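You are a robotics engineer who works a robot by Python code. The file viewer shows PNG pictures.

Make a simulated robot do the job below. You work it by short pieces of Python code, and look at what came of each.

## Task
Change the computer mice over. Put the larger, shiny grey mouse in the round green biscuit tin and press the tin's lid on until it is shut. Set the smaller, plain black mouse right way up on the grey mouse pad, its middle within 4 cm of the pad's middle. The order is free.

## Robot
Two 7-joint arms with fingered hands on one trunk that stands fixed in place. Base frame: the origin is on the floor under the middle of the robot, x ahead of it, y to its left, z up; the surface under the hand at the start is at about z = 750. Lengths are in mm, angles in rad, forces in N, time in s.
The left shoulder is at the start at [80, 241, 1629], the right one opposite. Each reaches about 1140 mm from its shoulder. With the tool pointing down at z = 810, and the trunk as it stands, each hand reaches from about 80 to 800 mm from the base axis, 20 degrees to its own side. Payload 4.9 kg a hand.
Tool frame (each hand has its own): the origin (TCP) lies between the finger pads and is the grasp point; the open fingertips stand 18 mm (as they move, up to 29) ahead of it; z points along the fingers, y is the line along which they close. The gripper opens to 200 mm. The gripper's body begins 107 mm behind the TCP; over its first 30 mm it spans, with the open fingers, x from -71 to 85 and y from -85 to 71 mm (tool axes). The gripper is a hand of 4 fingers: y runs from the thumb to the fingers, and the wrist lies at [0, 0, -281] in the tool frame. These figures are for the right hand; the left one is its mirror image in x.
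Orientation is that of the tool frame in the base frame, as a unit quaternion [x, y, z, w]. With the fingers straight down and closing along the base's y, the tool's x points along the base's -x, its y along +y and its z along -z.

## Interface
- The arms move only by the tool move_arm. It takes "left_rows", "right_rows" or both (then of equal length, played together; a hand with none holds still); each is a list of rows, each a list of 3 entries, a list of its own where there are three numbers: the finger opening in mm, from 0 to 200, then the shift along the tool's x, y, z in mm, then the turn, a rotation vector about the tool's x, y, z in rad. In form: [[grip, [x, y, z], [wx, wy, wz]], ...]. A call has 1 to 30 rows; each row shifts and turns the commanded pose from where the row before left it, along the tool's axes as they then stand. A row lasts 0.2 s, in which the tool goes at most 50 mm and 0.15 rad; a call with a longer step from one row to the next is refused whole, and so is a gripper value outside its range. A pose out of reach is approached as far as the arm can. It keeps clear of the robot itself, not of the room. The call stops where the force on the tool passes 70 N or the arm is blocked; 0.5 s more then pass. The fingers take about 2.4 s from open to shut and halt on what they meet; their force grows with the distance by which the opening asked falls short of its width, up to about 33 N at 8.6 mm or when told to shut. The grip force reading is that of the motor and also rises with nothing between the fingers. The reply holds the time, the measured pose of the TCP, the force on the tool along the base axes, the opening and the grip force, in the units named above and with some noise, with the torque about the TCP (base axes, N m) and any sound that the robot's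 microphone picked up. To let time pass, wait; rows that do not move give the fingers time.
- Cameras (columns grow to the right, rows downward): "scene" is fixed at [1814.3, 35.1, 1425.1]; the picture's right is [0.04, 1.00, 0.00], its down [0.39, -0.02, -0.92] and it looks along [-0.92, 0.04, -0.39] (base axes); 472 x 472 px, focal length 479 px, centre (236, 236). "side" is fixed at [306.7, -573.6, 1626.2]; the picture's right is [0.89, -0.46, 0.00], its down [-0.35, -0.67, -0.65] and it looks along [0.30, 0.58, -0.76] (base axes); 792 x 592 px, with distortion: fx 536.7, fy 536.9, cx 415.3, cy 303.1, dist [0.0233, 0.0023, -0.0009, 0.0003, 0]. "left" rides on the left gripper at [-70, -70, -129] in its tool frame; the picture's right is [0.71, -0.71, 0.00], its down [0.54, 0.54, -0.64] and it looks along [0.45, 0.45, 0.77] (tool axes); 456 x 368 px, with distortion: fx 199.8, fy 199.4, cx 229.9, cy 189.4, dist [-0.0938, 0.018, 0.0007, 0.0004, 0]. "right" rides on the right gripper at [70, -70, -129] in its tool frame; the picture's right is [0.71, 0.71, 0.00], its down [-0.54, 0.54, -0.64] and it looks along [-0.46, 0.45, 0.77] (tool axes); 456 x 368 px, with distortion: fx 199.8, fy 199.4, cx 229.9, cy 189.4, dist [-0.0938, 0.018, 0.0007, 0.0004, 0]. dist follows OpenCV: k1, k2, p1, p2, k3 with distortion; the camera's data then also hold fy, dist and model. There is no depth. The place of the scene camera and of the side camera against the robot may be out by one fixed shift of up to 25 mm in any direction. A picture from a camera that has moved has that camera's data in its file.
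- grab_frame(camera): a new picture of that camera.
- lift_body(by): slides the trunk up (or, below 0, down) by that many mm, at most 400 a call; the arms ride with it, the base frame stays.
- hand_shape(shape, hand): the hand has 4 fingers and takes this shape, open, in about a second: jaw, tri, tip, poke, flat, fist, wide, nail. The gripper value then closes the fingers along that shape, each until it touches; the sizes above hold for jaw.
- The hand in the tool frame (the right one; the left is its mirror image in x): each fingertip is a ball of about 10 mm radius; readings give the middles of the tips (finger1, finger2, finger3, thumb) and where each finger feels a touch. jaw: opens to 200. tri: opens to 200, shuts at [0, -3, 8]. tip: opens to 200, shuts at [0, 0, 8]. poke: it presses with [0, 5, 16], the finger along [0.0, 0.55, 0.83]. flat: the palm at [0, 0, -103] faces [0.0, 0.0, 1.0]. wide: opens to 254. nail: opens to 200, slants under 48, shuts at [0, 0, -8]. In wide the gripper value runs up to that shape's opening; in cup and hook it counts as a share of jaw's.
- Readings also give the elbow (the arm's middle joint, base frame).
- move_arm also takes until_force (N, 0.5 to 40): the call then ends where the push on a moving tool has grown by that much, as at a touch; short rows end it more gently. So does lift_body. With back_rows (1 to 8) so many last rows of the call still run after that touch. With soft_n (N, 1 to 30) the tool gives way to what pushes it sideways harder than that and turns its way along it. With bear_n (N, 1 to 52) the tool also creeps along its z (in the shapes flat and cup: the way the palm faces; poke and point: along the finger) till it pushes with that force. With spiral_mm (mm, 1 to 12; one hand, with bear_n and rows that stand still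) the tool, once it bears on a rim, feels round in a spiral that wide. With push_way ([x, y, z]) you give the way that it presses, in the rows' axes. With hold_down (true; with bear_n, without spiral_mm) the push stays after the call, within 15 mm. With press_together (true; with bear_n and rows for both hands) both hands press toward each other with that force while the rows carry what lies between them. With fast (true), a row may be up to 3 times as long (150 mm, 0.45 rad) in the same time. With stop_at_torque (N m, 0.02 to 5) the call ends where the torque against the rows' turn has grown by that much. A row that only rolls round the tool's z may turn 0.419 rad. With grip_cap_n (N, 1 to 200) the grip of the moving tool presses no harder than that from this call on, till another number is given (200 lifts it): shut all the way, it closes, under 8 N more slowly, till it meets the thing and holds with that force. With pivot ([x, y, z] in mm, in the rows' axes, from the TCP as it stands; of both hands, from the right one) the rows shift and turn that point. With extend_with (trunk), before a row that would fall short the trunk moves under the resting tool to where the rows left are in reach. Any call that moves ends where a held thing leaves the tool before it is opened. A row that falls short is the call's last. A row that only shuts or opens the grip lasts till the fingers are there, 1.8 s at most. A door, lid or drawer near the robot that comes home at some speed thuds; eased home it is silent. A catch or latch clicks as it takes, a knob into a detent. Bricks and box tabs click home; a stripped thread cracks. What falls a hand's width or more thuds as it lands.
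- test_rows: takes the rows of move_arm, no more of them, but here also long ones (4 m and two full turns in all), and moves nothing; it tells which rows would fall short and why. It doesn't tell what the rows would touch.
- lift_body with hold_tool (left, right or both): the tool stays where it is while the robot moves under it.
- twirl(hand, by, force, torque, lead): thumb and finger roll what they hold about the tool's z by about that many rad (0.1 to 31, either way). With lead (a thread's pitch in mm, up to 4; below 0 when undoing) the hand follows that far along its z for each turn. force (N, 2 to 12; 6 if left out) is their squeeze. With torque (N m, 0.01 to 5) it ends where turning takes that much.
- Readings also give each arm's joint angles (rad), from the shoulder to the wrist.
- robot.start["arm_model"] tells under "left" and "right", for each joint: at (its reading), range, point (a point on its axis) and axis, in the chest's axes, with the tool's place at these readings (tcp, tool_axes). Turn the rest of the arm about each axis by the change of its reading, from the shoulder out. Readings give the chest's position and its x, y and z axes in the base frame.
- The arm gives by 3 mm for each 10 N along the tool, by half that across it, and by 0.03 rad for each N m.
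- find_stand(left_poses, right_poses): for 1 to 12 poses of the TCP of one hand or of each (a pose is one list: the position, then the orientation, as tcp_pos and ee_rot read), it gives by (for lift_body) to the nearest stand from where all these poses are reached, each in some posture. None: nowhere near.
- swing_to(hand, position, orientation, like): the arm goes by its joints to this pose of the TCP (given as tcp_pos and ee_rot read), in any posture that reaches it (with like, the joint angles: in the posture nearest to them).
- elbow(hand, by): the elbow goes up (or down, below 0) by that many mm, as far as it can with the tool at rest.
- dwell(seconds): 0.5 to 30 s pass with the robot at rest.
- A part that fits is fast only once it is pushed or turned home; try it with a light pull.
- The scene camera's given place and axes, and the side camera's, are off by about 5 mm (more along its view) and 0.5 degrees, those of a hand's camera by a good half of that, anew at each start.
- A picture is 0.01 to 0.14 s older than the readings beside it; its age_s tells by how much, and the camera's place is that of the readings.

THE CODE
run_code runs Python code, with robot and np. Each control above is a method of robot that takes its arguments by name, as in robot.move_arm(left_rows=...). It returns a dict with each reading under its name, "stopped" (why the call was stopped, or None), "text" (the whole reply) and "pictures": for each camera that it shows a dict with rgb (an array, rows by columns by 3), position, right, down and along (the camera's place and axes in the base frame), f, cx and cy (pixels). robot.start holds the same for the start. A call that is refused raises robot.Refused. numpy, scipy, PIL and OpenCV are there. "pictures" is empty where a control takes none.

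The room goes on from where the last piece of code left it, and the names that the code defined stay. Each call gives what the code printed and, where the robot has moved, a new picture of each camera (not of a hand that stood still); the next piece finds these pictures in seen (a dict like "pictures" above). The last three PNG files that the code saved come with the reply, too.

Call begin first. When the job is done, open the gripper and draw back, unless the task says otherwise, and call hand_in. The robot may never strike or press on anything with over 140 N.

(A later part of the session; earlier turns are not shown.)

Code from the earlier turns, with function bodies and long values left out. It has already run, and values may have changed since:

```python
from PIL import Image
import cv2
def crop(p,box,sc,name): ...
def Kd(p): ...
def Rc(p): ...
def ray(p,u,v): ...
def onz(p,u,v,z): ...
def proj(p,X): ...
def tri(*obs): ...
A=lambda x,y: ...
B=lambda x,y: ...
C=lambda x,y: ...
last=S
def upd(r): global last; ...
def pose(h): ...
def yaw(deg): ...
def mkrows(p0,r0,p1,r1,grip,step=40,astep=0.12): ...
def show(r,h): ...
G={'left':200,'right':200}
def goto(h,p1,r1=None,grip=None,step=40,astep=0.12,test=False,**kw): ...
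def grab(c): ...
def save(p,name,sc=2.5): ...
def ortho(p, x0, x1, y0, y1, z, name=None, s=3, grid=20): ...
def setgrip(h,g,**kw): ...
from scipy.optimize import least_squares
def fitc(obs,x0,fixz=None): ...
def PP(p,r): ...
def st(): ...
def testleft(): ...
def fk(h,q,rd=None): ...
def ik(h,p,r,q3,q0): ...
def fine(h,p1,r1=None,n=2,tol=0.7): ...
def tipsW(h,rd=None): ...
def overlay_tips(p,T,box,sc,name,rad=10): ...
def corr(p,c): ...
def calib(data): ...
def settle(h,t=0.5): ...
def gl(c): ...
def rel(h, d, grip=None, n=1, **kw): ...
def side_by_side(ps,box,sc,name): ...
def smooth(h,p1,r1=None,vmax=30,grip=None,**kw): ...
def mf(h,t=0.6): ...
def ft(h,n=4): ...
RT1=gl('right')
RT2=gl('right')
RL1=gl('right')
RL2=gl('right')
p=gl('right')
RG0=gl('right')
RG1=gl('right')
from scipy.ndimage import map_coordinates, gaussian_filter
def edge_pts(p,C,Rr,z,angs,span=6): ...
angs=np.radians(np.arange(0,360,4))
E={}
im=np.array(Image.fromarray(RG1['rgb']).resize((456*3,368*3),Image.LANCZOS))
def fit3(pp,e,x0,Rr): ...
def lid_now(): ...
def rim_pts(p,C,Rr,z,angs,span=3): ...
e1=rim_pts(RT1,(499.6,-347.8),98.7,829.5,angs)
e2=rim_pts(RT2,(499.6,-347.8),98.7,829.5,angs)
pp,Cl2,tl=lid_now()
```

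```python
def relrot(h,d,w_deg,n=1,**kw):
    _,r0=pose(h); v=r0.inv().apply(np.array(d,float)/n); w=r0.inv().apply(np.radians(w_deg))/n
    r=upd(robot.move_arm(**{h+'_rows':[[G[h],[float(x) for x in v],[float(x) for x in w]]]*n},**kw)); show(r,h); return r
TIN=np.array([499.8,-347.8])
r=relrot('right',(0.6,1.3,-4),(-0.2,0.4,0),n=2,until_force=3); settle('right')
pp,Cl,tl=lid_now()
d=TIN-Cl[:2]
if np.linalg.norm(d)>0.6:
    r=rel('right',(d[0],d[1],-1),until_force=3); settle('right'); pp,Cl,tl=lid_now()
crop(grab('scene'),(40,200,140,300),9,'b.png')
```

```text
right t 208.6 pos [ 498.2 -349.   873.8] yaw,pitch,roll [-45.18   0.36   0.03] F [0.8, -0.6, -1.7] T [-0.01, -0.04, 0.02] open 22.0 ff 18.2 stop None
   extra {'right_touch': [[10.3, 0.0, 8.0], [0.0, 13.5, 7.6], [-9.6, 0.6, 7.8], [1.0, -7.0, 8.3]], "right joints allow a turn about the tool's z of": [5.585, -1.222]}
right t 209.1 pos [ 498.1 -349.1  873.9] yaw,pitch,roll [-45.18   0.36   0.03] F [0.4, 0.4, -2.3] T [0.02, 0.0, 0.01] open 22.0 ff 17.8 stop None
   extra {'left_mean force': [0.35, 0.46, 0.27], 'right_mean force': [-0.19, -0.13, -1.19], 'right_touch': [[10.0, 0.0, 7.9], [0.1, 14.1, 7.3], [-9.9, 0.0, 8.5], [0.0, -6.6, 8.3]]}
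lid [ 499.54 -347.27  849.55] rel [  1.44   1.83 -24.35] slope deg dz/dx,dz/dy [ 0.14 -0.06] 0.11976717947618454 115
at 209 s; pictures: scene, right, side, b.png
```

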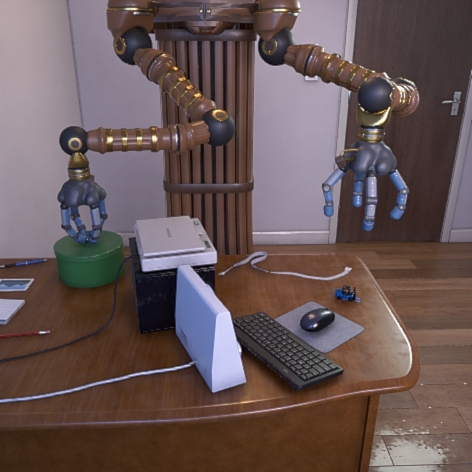

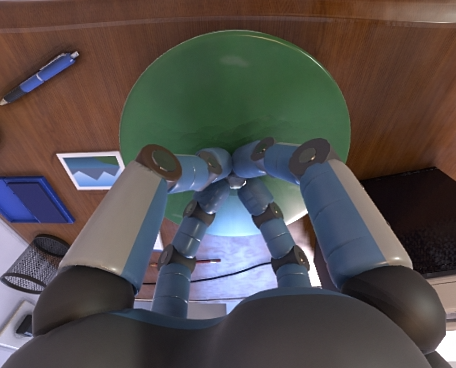

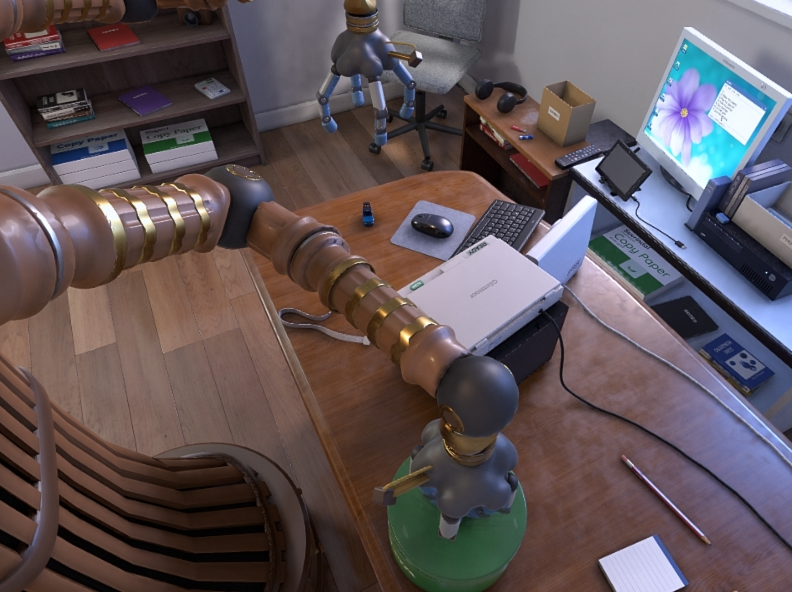

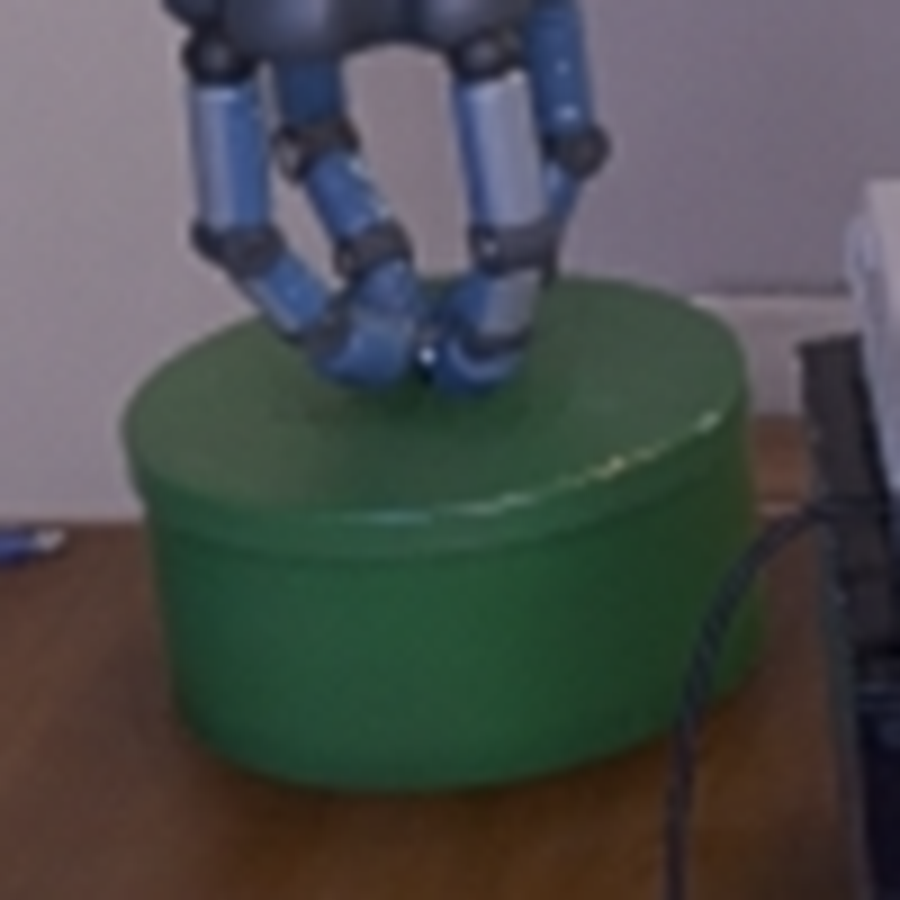

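```python
r=rel('right',(0,0,-20),n=25,until_force=4)
print(ft('right',2),last['right_tcp_pos'])
pp,Cl,tl=lid_now()
crop(grab('scene'),(40,200,140,300),9,'b.png')
crop(grab('side'),(370,420,560,592),5,'c.png')
print(r['text'][-600:])
```

```text
right t 212.8 pos [ 496.3 -348.5  863.3] yaw,pitch,roll [-45.18   0.36   0.03] F [-0.8, -0.5, -1.4] T [-0.02, 0.0, -0.03] open 22.0 ff 17.9 stop stopped in row 16 (right hand): the force on the tool changed by as much as was asked; the commanded pose now lies on the row's line, as far along as the tool got
   extra {'right_touch': [[10.0, -0.2, 7.9], [0.1, 13.8, 9.4], [-8.8, -0.3, 7.6], [-0.2, -6.7, 8.7]], "right joints allow a turn about the tool's z of": [5.585, -1.222], 'stopped in row 16 (right hand)': "the force on the tool changed by as much as was asked; the commanded pose now lies on the row's line, as far along as the tool got"}
(array([-1.3 , -1.15, -0.81]), array([-0.04,  0.01,  0.01])) [498.2, -348.5, 864.2]
lid [ 499.21 -346.73  838.51] rel [  1.01   1.77 -25.69] slope deg dz/dx,dz/dy [-1.6  -1.43] 0.10693849945178613 95
-14.1, 6.0]]
right_touch: [[10.0, -0.2, 7.9], [0.1, 13.8, 9.4], [-8.8, -0.3, 7.6], [-0.2, -6.7, 8.7]]
right_joint angles: [-0.906, 1.061, 1.89, 2.121, -0.979, -1.595, -2.077]
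right_elbow: [346.3, 37.3, 1160.4]
right joints allow a turn about the tool's z of: [5.585, -1.222]
trunk travel left (down, up): [-408.0, 432.0]
chest position: [5.1, 2.6, 1390.1]
chest axes: [[1.0, 0.0, -0.0043], [-0.0001, 1.0, -0.0018], [0.0043, 0.0018, 1.0]]
stopped in row 16 (right hand): the force on the tool changed by as much as was asked; the commanded pose now lies on the row's line, as far along as the tool got
at 214 s; pictures: scene, right, side, b.png, c.png
```

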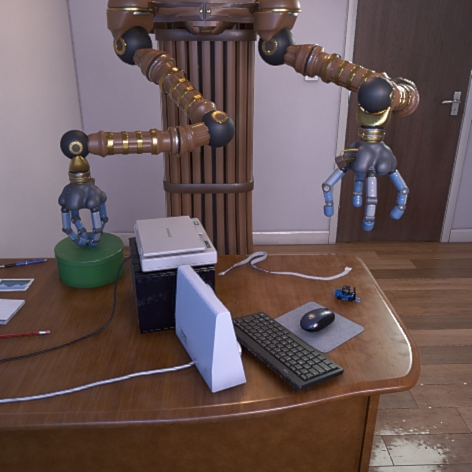

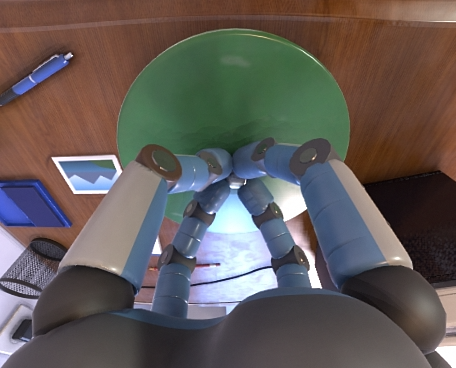

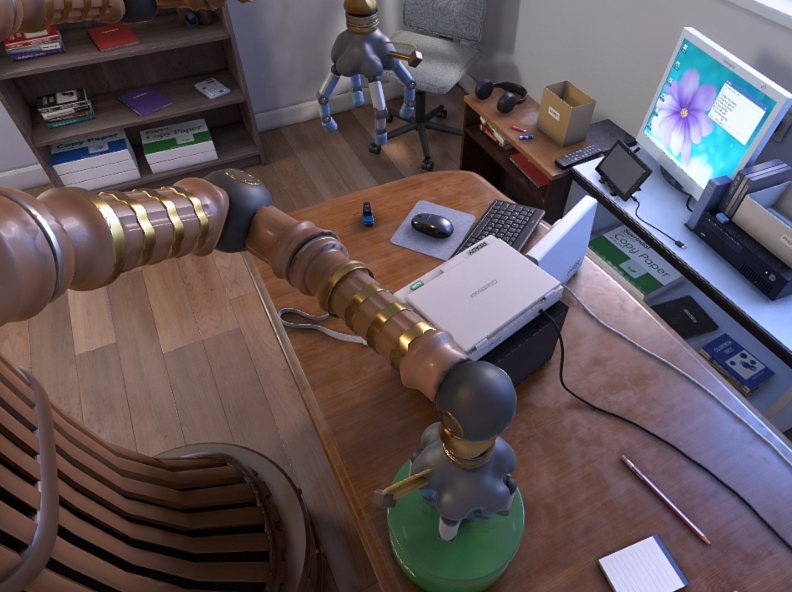

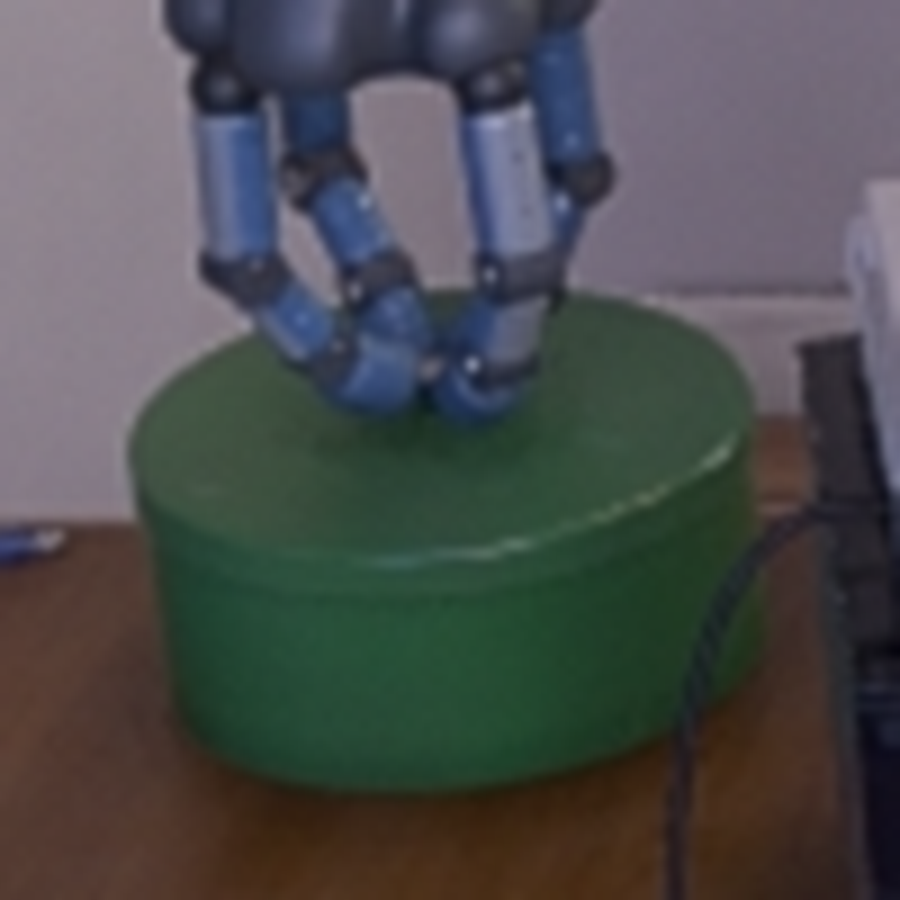

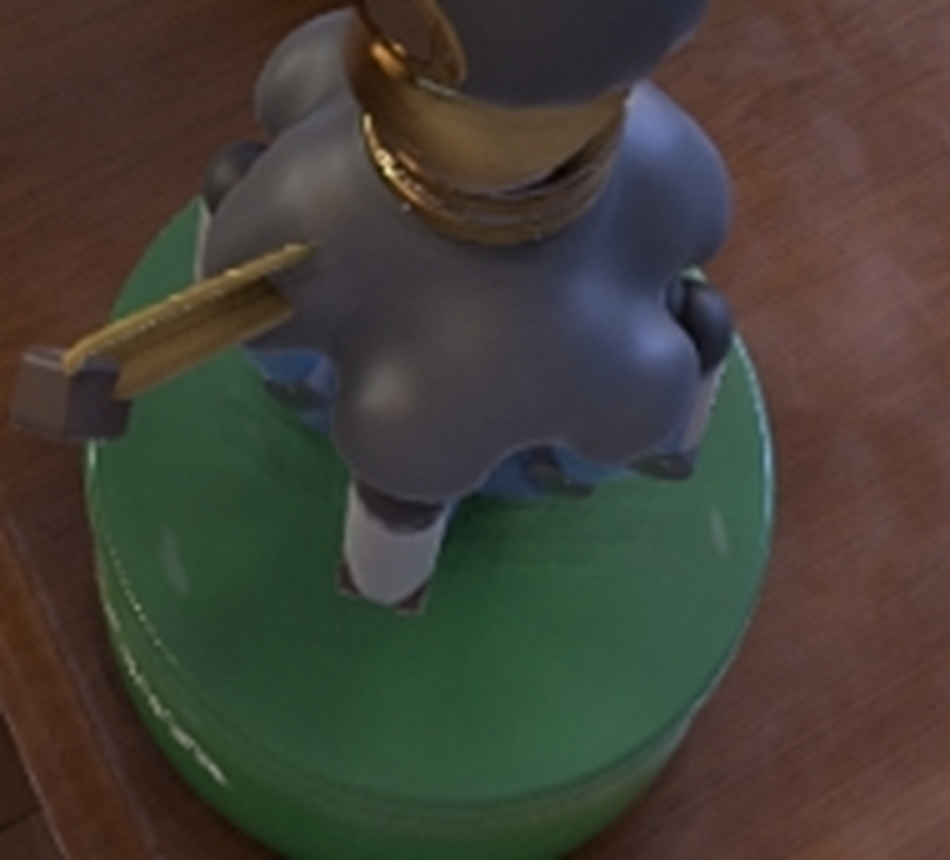

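```python
r=rel('right',(-1.2,-1.2,0.5),n=2); print(ft('right',2),last['right_tcp_pos']); lid_now()
r=rel('right',(0,0,-10),n=14,until_force=5)
print(ft('right',2),last['right_tcp_pos'])
pp,Cl,tl=lid_now()
crop(grab('scene'),(40,200,140,300),9,'b.png')
crop(grab('side'),(370,420,560,592),5,'c.png')
```

```text
right t 214.6 pos [ 499.1 -351.3  865.3] yaw,pitch,roll [-45.18   0.36   0.03] F [-1.4, 0.4, -2.3] T [0.04, 0.0, -0.02] open 22.2 ff 18.7 stop None
   extra {'right_touch': [[10.9, 0.3, 6.1], [-0.5, 14.3, 9.3], [-9.2, 0.2, 6.5], [-0.5, -7.3, 8.3]], "right joints allow a turn about the tool's z of": [5.585, -1.222]}
(array([-0.46,  0.47, -1.18]), array([-0.01,  0.01, -0.01])) [499.0, -351.5, 865.6]
lid [ 500.05 -348.09  840.47] rel [  1.05   3.41 -25.13] slope deg dz/dx,dz/dy [-1.38 -1.51] 0.10981467830890779 97
right t 218.6 pos [ 496.8 -349.2  858.1] yaw,pitch,roll [-45.18   0.26  -0.02] F [0.7, 1.3, 0.6] T [0.0, -0.01, 0.03] open 22.2 ff 18.2 stop stopped in row 13 (right hand): the force on the tool changed by as much as was asked; the commanded pose now lies on the row's line, as far along as the tool got
   extra {'right_touch': [[9.6, 0.3, 7.9], [-0.2, 14.0, 7.7], [-9.4, 0.0, 6.7], [-0.1, -6.8, 7.7]], "right joints allow a turn about the tool's z of": [5.585, -1.396], 'stopped in row 13 (right hand)': "the force on the tool changed by as much as was asked; the commanded pose now lies on the row's line, as far along as the tool got"}
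(array([0.2 , 0.44, 0.32]), array([ 0.01, -0.03, -0.03])) [496.7, -349.3, 858.1]
lid [ 499.36 -346.45  833.48] rel [  2.66   2.85 -24.62] slope deg dz/dx,dz/dy [ 0.26 -0.11] 0.06320737162795353 112
at 220 s; pictures: scene, right, side, b.png, c.png
```

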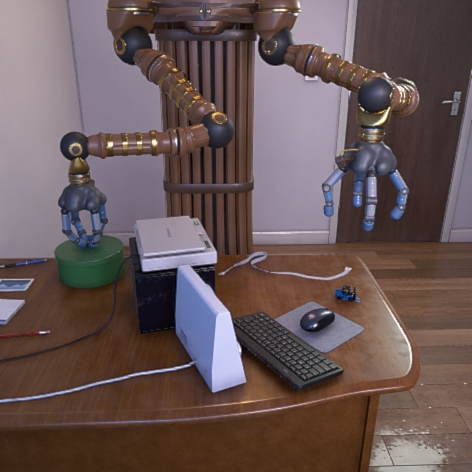

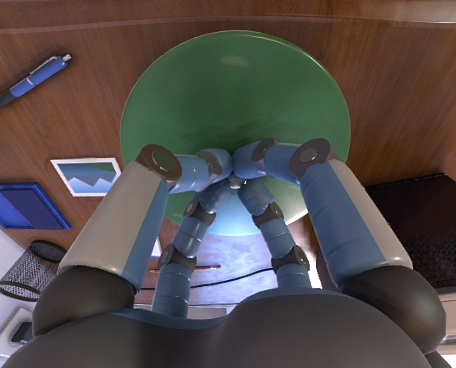

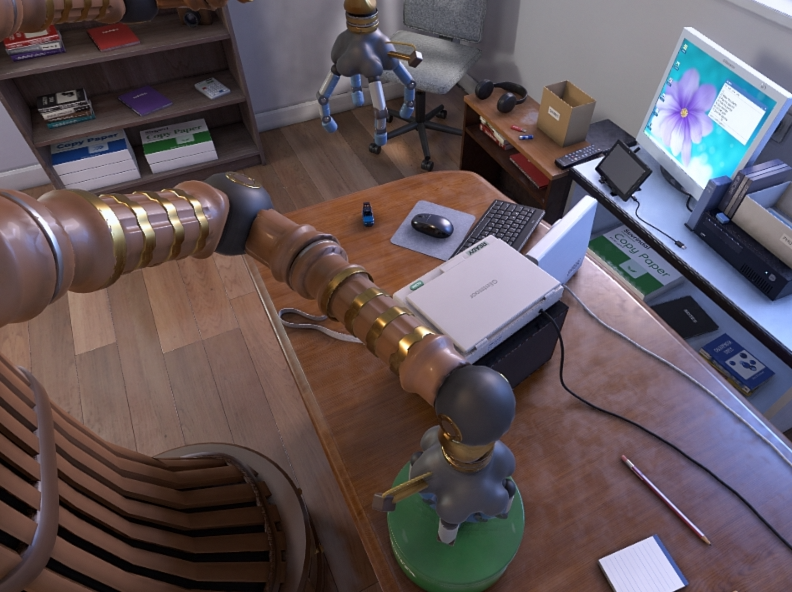

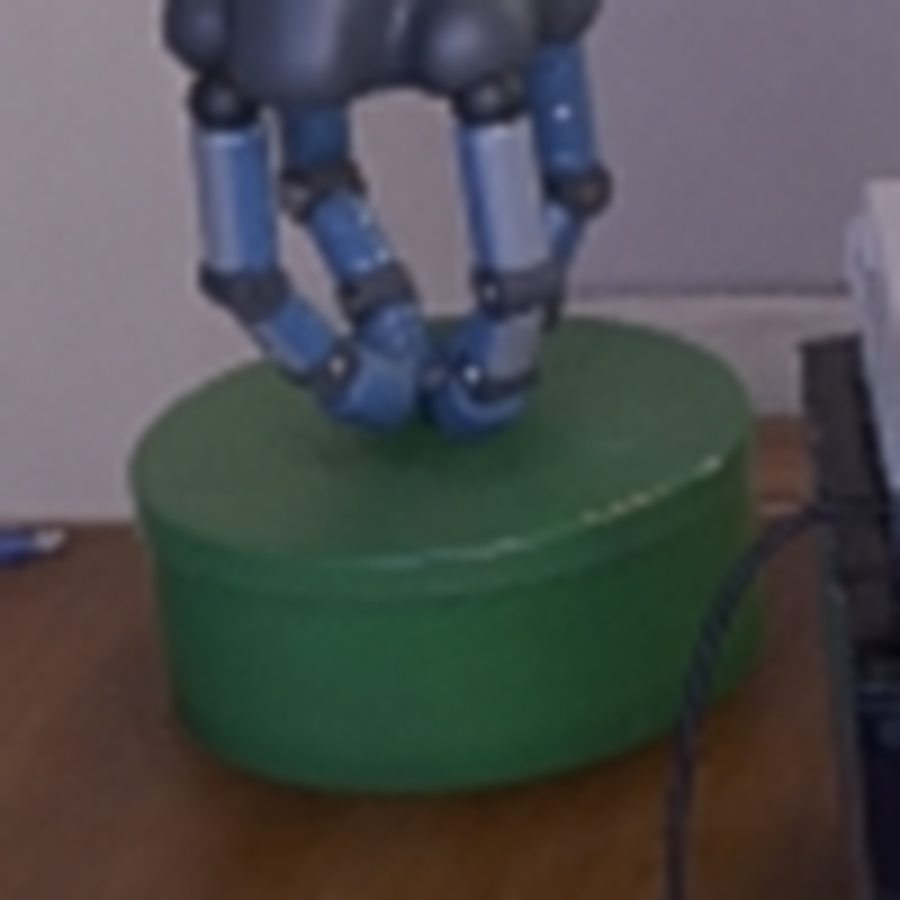

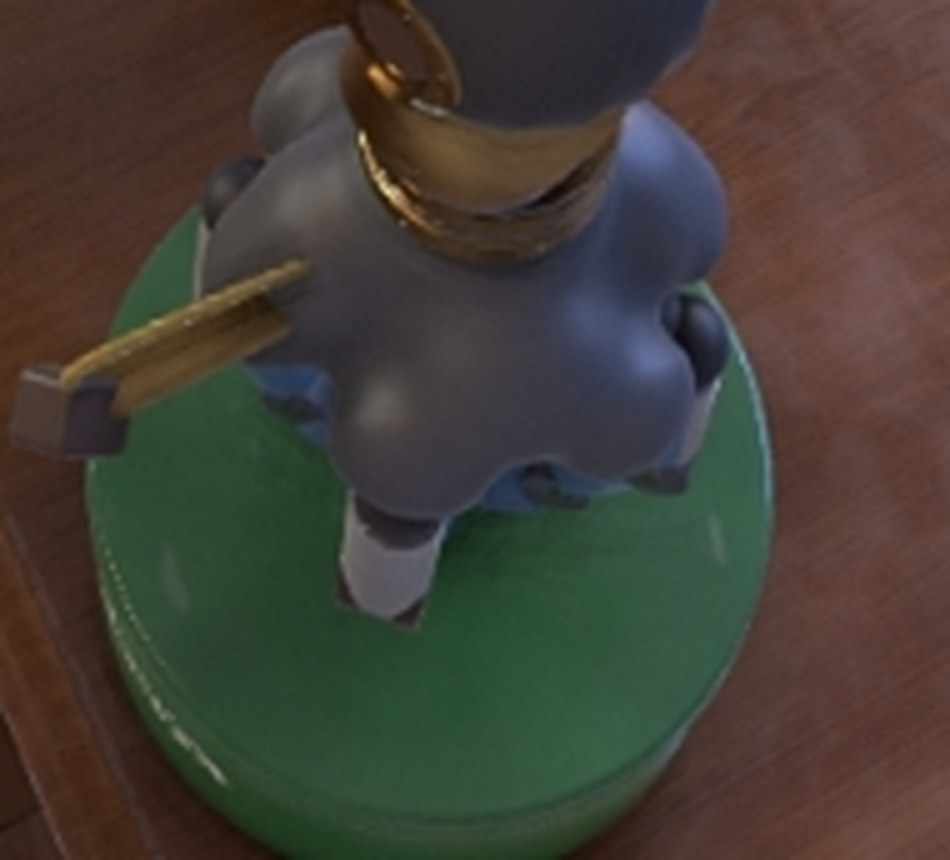

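```python
Z=[[0,[0,0,0],[0,0,0]]]
for F in (12,25):
    r=upd(robot.move_arm(right_rows=Z*10,bear_n=F)); show(r,'right'); print(r['right_fingertips'])
    print([l for l in r['text'].split('\n') if not l.startswith(('left','right_','chest','trunk','t:'))])
    lid_now()
crop(grab('scene'),(40,200,140,300),9,'b.png')
```

```text
right t 221.8 pos [ 496.7 -349.4  857.6] yaw,pitch,roll [-45.18   0.26  -0.02] F [-1.1, 0.8, 9.6] T [0.03, -0.01, 0.02] open 22.7 ff 18.3 stop None
   extra {'left_mean force': [0.05, -0.07, -0.04], 'right_mean force': [-0.33, 0.27, 9.68], 'right_touch': [[9.7, -0.7, 7.4], [-0.3, 14.2, 7.2], [-8.6, -0.1, 7.0], [0.3, -6.6, 8.5]], "right joints allow a turn about the tool's z of": [5.585, -1.396], 'heard': 'snap'}
[[14.8, -2.9, 2.6], [-0.1, 20.1, 5.0], [-15.5, -1.9, 3.2], [-0.2, -14.1, 6.0]]
["right joints allow a turn about the tool's z of: [5.585, -1.396]", 'heard: snap']
lid [ 499.75 -347.48  834.05] rel [  3.05   1.92 -23.55] slope deg dz/dx,dz/dy [ 0.16 -0.16] 0.07007119129008998 112
right t 224.0 pos [ 497.5 -350.4  856.9] yaw,pitch,roll [-45.18   0.21   0.09] F [-1.8, 0.5, 24.3] T [0.05, -0.09, -0.02] open 23.0 ff 17.4 stop None
   extra {'left_mean force': [-0.16, -0.04, 0.0], 'right_mean force': [-1.47, 0.45, 22.08], 'right_touch': [[10.0, -0.9, 6.1], [0.8, 14.7, 7.1], [-8.4, -0.9, 6.0], [-0.3, -7.0, 7.1]], "right joints allow a turn about the tool's z of": [5.585, -1.396]}
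[[14.8, -2.9, 2.6], [-0.1, 20.1, 5.0], [-15.5, -1.9, 3.2], [-0.2, -14.1, 6.0]]
["right joints allow a turn about the tool's z of: [5.585, -1.396]"]
lid [ 499.51 -348.62  834.3 ] rel [  2.01   1.78 -22.6 ] slope deg dz/dx,dz/dy [ 0.09 -0.08] 0.08229830459819709 110
at 224 s; pictures: scene, side, b.png
```

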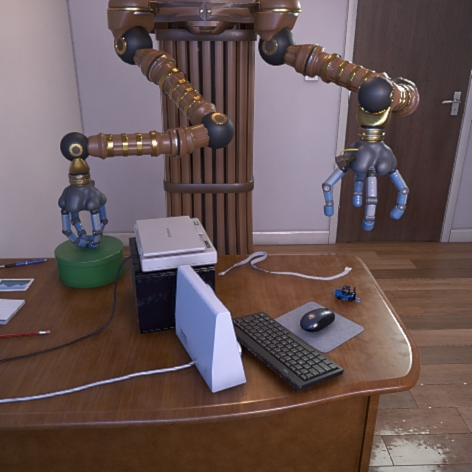

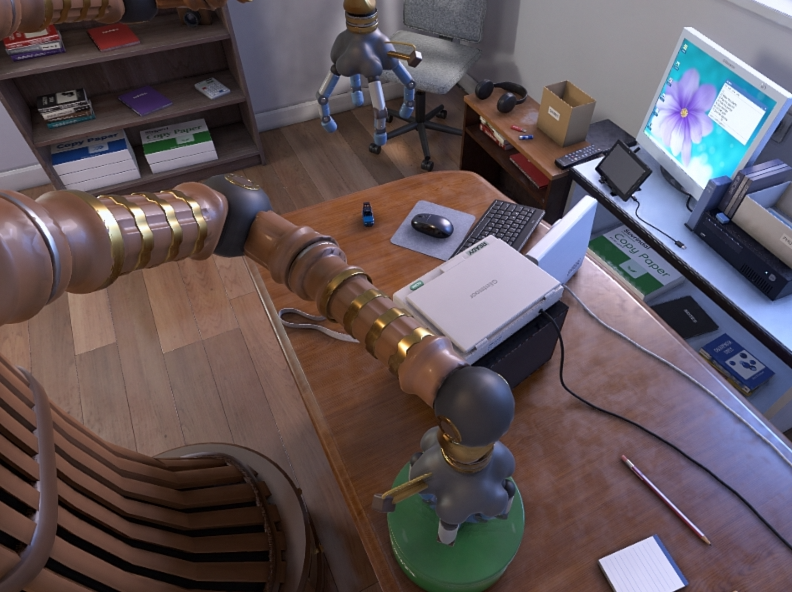

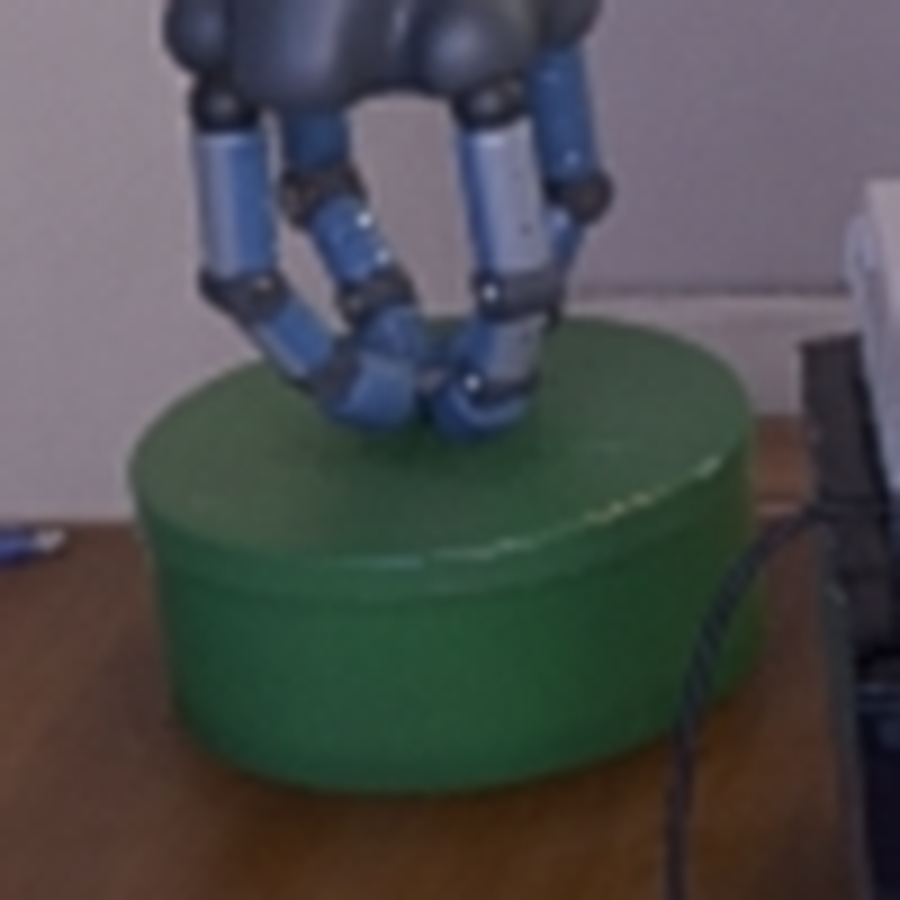

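```python
print(ft('right',1),last['right_tcp_pos'])
for i in range(16):
    r=upd(robot.move_arm(right_rows=[[0,[0,0,-0.8],[0,0,0]]]))
    f=mf('right',0.8); print(i,last['right_tcp_pos'],f,r.get('heard'),last.get('heard'))
    if f[2]<-2.4: break
crop(grab('scene'),(40,200,140,300),9,'a.png')
r=upd(robot.move_arm(right_rows=Z*14,bear_n=28)); show(r,'right')
lid_now()
```

```text
(array([-1.68,  0.37, 24.24]), array([ 0.05, -0.04, -0.02])) [497.5, -350.4, 856.9]
0 [497.5, -350.6, 857.0] [-1.92  1.03 21.58] None None
1 [497.5, -350.7, 857.1] [-2.    2.41 19.61] None None
2 [497.5, -350.6, 857.2] [-1.71  1.05 16.61] None None
3 [496.3, -349.7, 856.6] [-1.2   1.49 14.41] None None
4 [496.3, -349.7, 856.7] [-1.44  0.9  13.96] None None
5 [496.3, -349.7, 856.7] [-1.36  0.42 13.81] None None
6 [496.3, -349.6, 856.8] [-1.11  0.26 11.34] None None
7 [496.2, -349.5, 857.0] [-0.53 -2.    8.31] None None
8 [496.2, -349.6, 857.2] [-0.67 -0.65  6.26] None None
9 [496.2, -349.6, 857.2] [-0.55 -0.47  6.3 ] None None
10 [497.5, -350.4, 858.5] [-0.21 -1.82  3.69] None None
11 [497.5, -350.4, 858.5] [-0.26 -0.84  3.26] None None
12 [497.4, -350.4, 858.8] [-0.01  0.21  1.79] None None
13 [496.2, -349.7, 860.2] [-1.65  0.38  2.21] None None
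14 [497.9, -349.7, 860.0] [-1.03 -0.02  1.76] None None
15 [497.6, -351.4, 862.1] [-1.82  0.39  0.25] None None
right t 246.9 pos [ 496.8 -350.1  857. ] yaw,pitch,roll [-45.28   0.11   0.04] F [-4.4, 0.2, 26.2] T [0.12, 0.02, 0.02] open 22.6 ff 17.9 stop None
   extra {'left_mean force': [0.1, 0.03, 0.03], 'right_mean force': [-3.63, 0.7, 22.93], 'right_touch': [[10.2, -0.8, 5.2], [0.1, 14.5, 6.6], [-9.7, 1.0, 6.5], [-0.1, -6.4, 5.9]], "right joints allow a turn about the tool's z of": [5.585, -1.396]}
lid [ 500.08 -348.09  834.73] rel [  3.28   2.01 -22.27] slope deg dz/dx,dz/dy [-0.13 -0.25] 0.09140250983815434 108
at 247 s; pictures: scene, side, a.png
```

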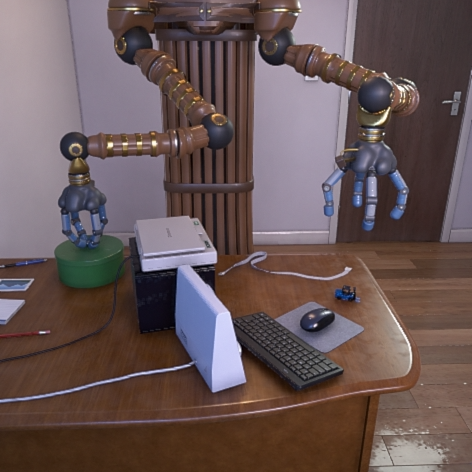

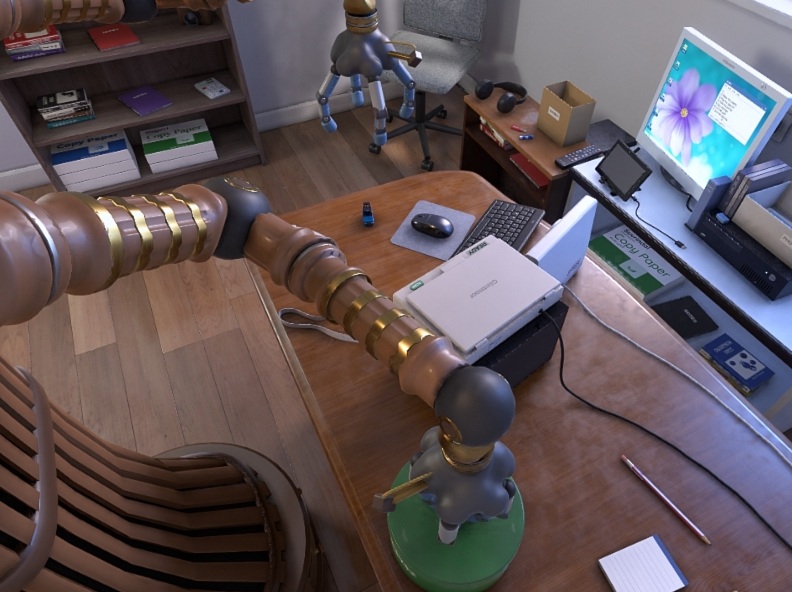

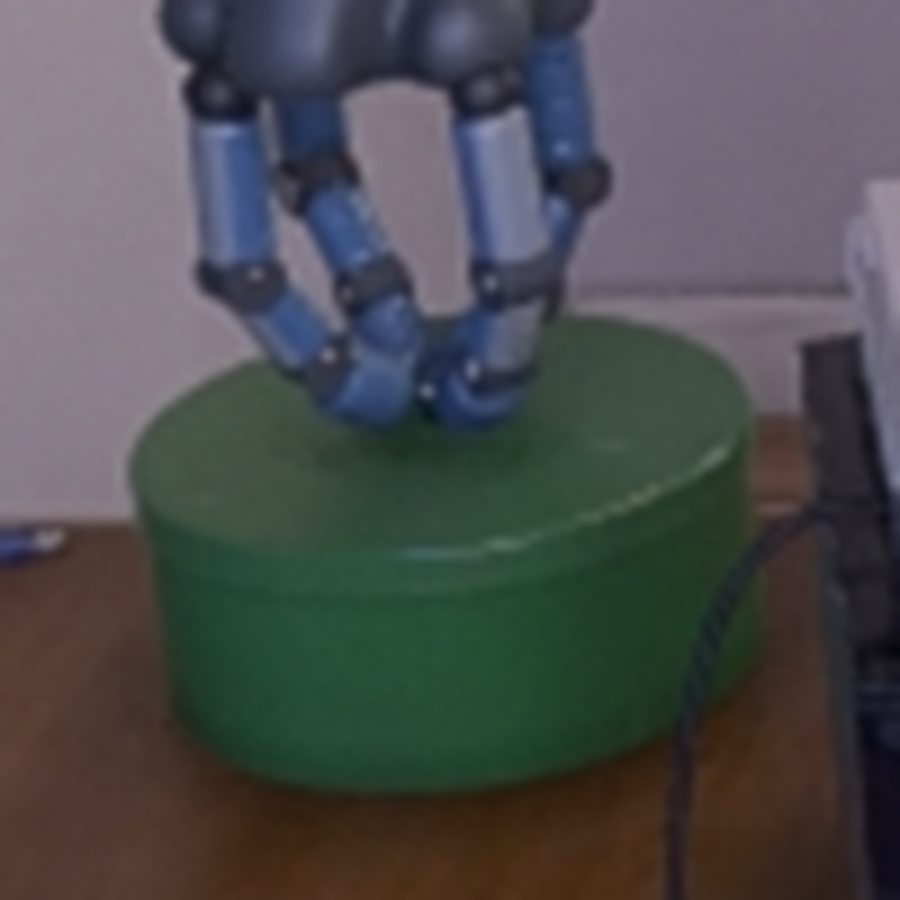

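```python
def scavg(n=3): return np.mean([grab('scene')['rgb'].astype(float) for i in range(n)],0)
def sc_crop(a): return np.array(Image.fromarray(a.astype('u1')).crop((48,225,132,295)).resize((84*6,70*6),Image.LANCZOS))
ims=[sc_crop(scavg())]
r=rel('right',(0,0,9),n=4); print(mf('right'))
for i in range(10):
    r=upd(robot.move_arm(right_rows=[[0,[0,0,-1.5],[0,0,0]]])); h1=r.get('heard')
    f=mf('right',0.8); print(i,last['right_tcp_pos'],f,h1,last.get('heard'),last['right_fingertips']); lid_now()
    if i==2: ims.append(sc_crop(scavg()))
    if f[2]<-2.6 or last['right_tcp_pos'][2]>869: break
ims.append(sc_crop(scavg()))
Image.fromarray(np.hstack(ims)).save('a.png')
```

```text
right t 247.8 pos [ 498.3 -350.1  859.6] yaw,pitch,roll [-45.18   0.27   0.24] F [-4.8, 1.6, 6.8] T [0.07, 0.02, -0.03] open 22.2 ff 18.0 stop None
   extra {'right_touch': [[9.9, -1.0, 6.9], [0.3, 14.5, 8.1], [-9.5, 1.6, 7.1], [0.1, -7.0, 7.6]], "right joints allow a turn about the tool's z of": [5.585, -1.396]}
[-5.07  0.7   6.22]
0 [498.5, -350.2, 860.0] [-4.41  0.12  3.86] None None [[14.5, -1.6, 2.8], [1.1, 19.7, 5.6], [-14.0, -1.1, 3.0], [-0.4, -13.2, 5.9]]
lid [ 498.94 -347.84  833.94] rel [  0.44   2.36 -26.06] slope deg dz/dx,dz/dy [ 0.73 -0.02] 0.0610595556175042 106
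1 [498.6, -350.2, 862.0] [-3.03  0.37  4.17] None None [[16.7, -2.2, 5.1], [1.1, 21.1, 7.1], [-17.2, 0.3, 5.1], [-0.8, -14.9, 8.0]]
lid [ 499.23 -348.08  834.92] rel [  0.63   2.12 -27.08] slope deg dz/dx,dz/dy [1.08 0.09] 0.06414451924075593 101
2 [498.0, -350.4, 861.0] [-1.7   1.84  0.31] None None [[16.7, -2.2, 5.1], [1.1, 21.1, 7.1], [-17.2, 0.3, 5.1], [-0.2, -13.9, 7.0]]
lid [ 500.01 -347.13  834.05] rel [  2.01   3.27 -26.95] slope deg dz/dx,dz/dy [ 0.73 -0.01] 0.0670494508307371 106
3 [497.7, -350.7, 862.4] [-1.18  1.39 -0.19] None None [[15.8, -1.6, 3.6], [0.2, 20.6, 6.9], [-16.4, -0.3, 5.8], [-0.2, -13.9, 7.0]]
lid [ 499.01 -348.17  834.52] rel [  1.31   2.53 -27.88] slope deg dz/dx,dz/dy [1.32 0.05] 0.06548278835991539 97
4 [498.5, -351.1, 864.6] [-0.15  1.58  0.22] None None [[16.4, -1.2, 4.2], [1.1, 20.7, 6.0], [-16.4, -0.3, 5.8], [0.1, -12.2, 6.1]]
lid [ 499.65 -347.64  834.69] rel [  1.15   3.46 -29.91] slope deg dz/dx,dz/dy [ 1.56 -0.13] 0.054831175567628065 85
5 [498.2, -351.3, 865.6] [0.55 0.14 0.31] None None [[16.1, -0.7, 4.4], [0.9, 18.4, 5.8], [-16.4, -0.3, 5.8], [0.1, -12.2, 6.1]]
lid [ 500.12 -347.46  836.31] rel [  1.92   3.84 -29.29] slope deg dz/dx,dz/dy [ 2.11 -0.43] 0.05799575719802874 85
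6 [498.4, -350.7, 866.3] [0.54 0.26 0.18] None None [[16.1, -0.7, 4.4], [1.0, 18.4, 5.2], [-15.1, -0.4, 5.2], [-0.3, -11.1, 4.9]]
lid [ 498.62 -347.95  833.94] rel [  0.22   2.75 -32.36] slope deg dz/dx,dz/dy [ 1.98 -0.22] 0.054449192119065515 81
7 [497.8, -350.7, 868.9] [1.05 1.27 1.31] None None [[15.5, -0.3, 3.1], [0.3, 15.8, 5.6], [-17.1, 0.5, 5.2], [0.1, -10.7, 5.8]]
lid [ 499.2  -348.54  836.07] rel [  1.4    2.16 -32.83] slope deg dz/dx,dz/dy [3.1  0.07] 0.05890886931339878 75
8 [497.4, -350.9, 872.5] [-0.04 -0.09  1.46] None None [[16.1, -0.4, 7.7], [-0.1, 11.1, 6.8], [-15.2, -0.1, 7.7], [-0.6, -8.4, 8.8]]
lid [ 498.6  -349.11  837.82] rel [  1.2    1.79 -34.68] slope deg dz/dx,dz/dy [4.6  0.18] 0.039437377118332506 65
at 262 s; pictures: scene, right, side, a.png
```

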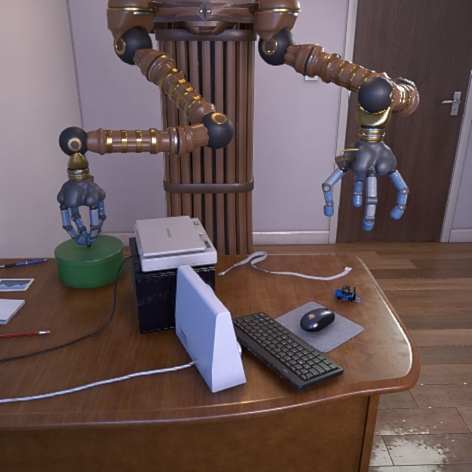

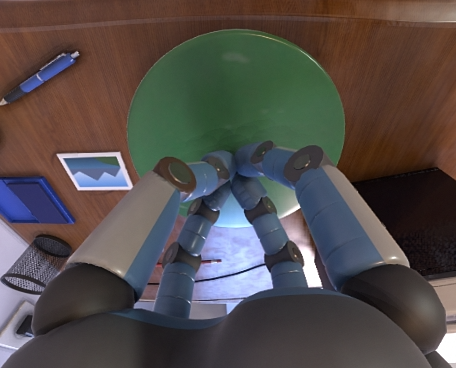

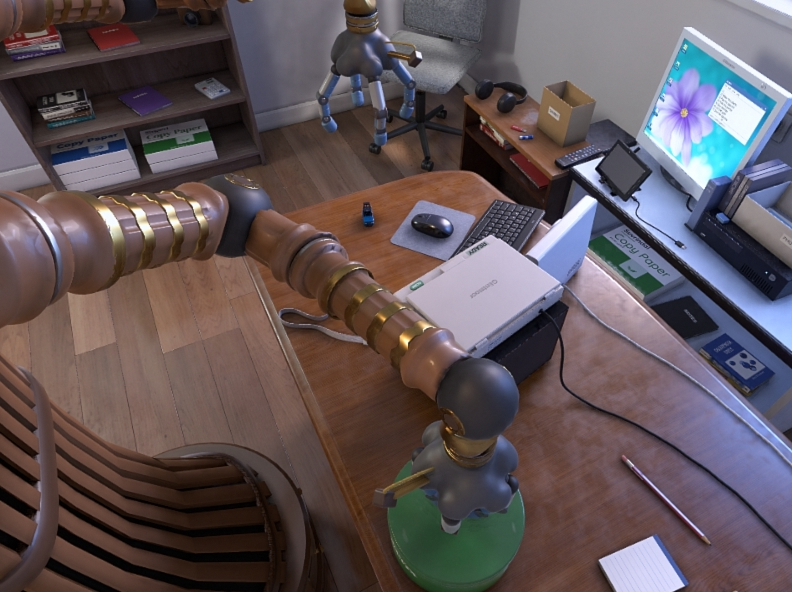

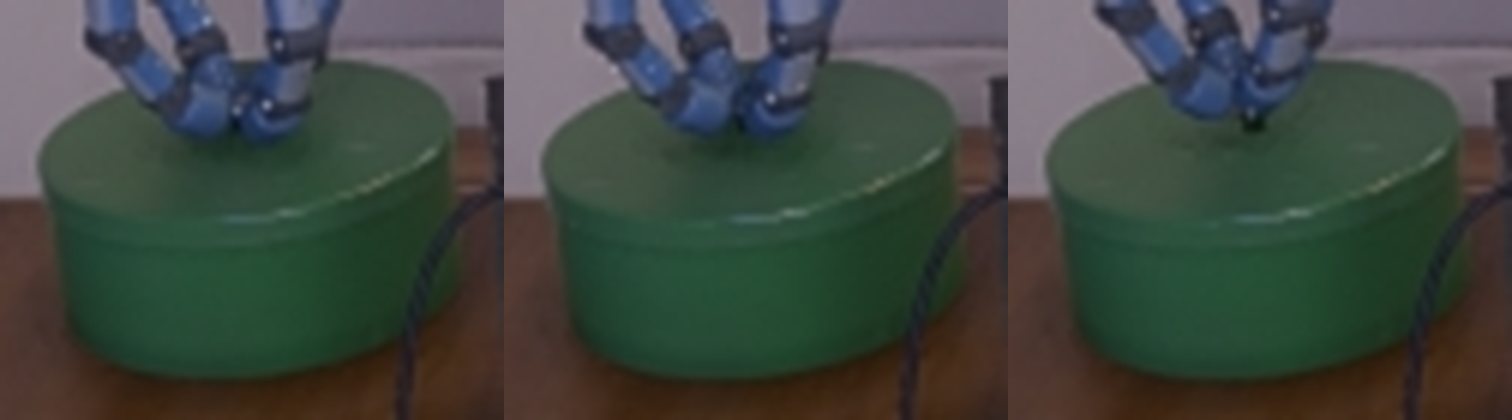

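```python
r=setgrip('right',60); show(r,'right')
r=rel('right',(0,0,8),n=2)
r=setgrip('right',150); settle('right')
def lid_abs(z=834):
    pp=gl('right'); e=edge_pts(pp,(499.6,-347.8),100,z,np.radians(np.arange(0,360,2)))
    C,tl,m=fit3(pp,e,(499.6,-347.8,z),99.4); print('lid',C,'slope',tl,round(m,2),len(e)); return pp,C,tl
pp,Cl,tl=lid_abs(); save(pp,'a.png')
r=setgrip('right',45); settle('right'); print(last['right_fingertips'])
r=goto('right',(498.8,-347.8,866),yaw(-45),step=4,until_force=3)
r=goto('right',(498.8,-347.8,850),yaw(-45),step=1.2,until_force=2.5)
print(ft('right',1),last['right_tcp_pos'],last['right_fingertips'])
crop(gl('right'),(150,100,310,260),6,'b.png')
```

```text
right t 264.1 pos [ 498.4 -349.7  871.9] yaw,pitch,roll [-44.92   0.32   0.13] F [0.0, 1.0, 0.3] T [0.03, -0.01, -0.01] open 59.3 ff 0.1 stop None
   extra {'left_mean force': [0.05, 0.1, -0.02], 'right_mean force': [0.33, 0.22, 0.88], "right joints allow a turn about the tool's z of": [5.585, -1.222]}
right t 264.8 pos [ 498.5 -349.7  876.1] yaw,pitch,roll [-44.92   0.32   0.13] F [0.2, 0.3, -0.1] T [0.0, -0.03, -0.02] open 59.3 ff 0.1 stop None
   extra {"right joints allow a turn about the tool's z of": [5.585, -1.222]}
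right t 266.9 pos [ 498.5 -349.9  876. ] yaw,pitch,roll [-44.92   0.32   0.13] F [1.1, 0.2, -0.5] T [-0.02, -0.01, 0.01] open 147.5 ff 0.1 stop None
   extra {'left_mean force': [0.11, -0.11, 0.0], 'right_mean force': [-0.06, -0.64, -0.04]}
lid [ 499.6  -348.53  834.64] slope [-0.07 -0.11] 0.08 139
right t 269.6 pos [ 498.5 -349.9  876. ] yaw,pitch,roll [-44.92   0.32   0.13] F [-0.3, -0.8, -1.1] T [0.0, -0.02, 0.03] open 44.7 ff 0.1 stop None
   extra {'left_mean force': [-0.06, 0.07, -0.1], 'right_mean force': [-0.27, -0.35, -0.09]}
[[31.3, -0.5, 7.8], [-0.2, 32.0, 8.3], [-31.5, 0.0, 7.6], [-0.3, -32.3, 8.7]]
right t 270.6 pos [ 498.2 -349.1  868. ] yaw,pitch,roll [-45.18  -0.15   0.06] F [-0.2, -0.9, -0.9] T [-0.01, 0.01, 0.0] open 44.7 ff 0.1 stop None
   extra {"right joints allow a turn about the tool's z of": [5.585, -1.222]}
right t 273.2 pos [ 497.8 -349.   858.6] yaw,pitch,roll [-45.18  -0.15   0.06] F [1.0, 0.1, 1.5] T [0.02, 0.0, 0.0] open 44.8 ff 0.0 stop stopped in row 10 (right hand): the force on the tool changed by as much as was asked; the commanded pose now lies on the row's line, as far along as the tool got
   extra {'right_touch': [[30.1, -1.0, 19.7], [-0.3, 30.2, 20.1], None, None], "right joints allow a turn about the tool's z of": [5.585, -1.396], 'stopped in row 10 (right hand)': "the force on the tool changed by as much as was asked; the commanded pose now lies on the row's line, as far along as the tool got"}
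(array([-0.14,  0.38,  1.24]), array([0.05, 0.02, 0.01])) [497.8, -349.0, 858.7] [[31.3, -0.5, 7.8], [-0.2, 32.0, 8.3], [-31.5, 0.0, 7.6], [-0.3, -32.3, 8.7]]
at 274 s; pictures: scene, right, side, a.png, b.png
```

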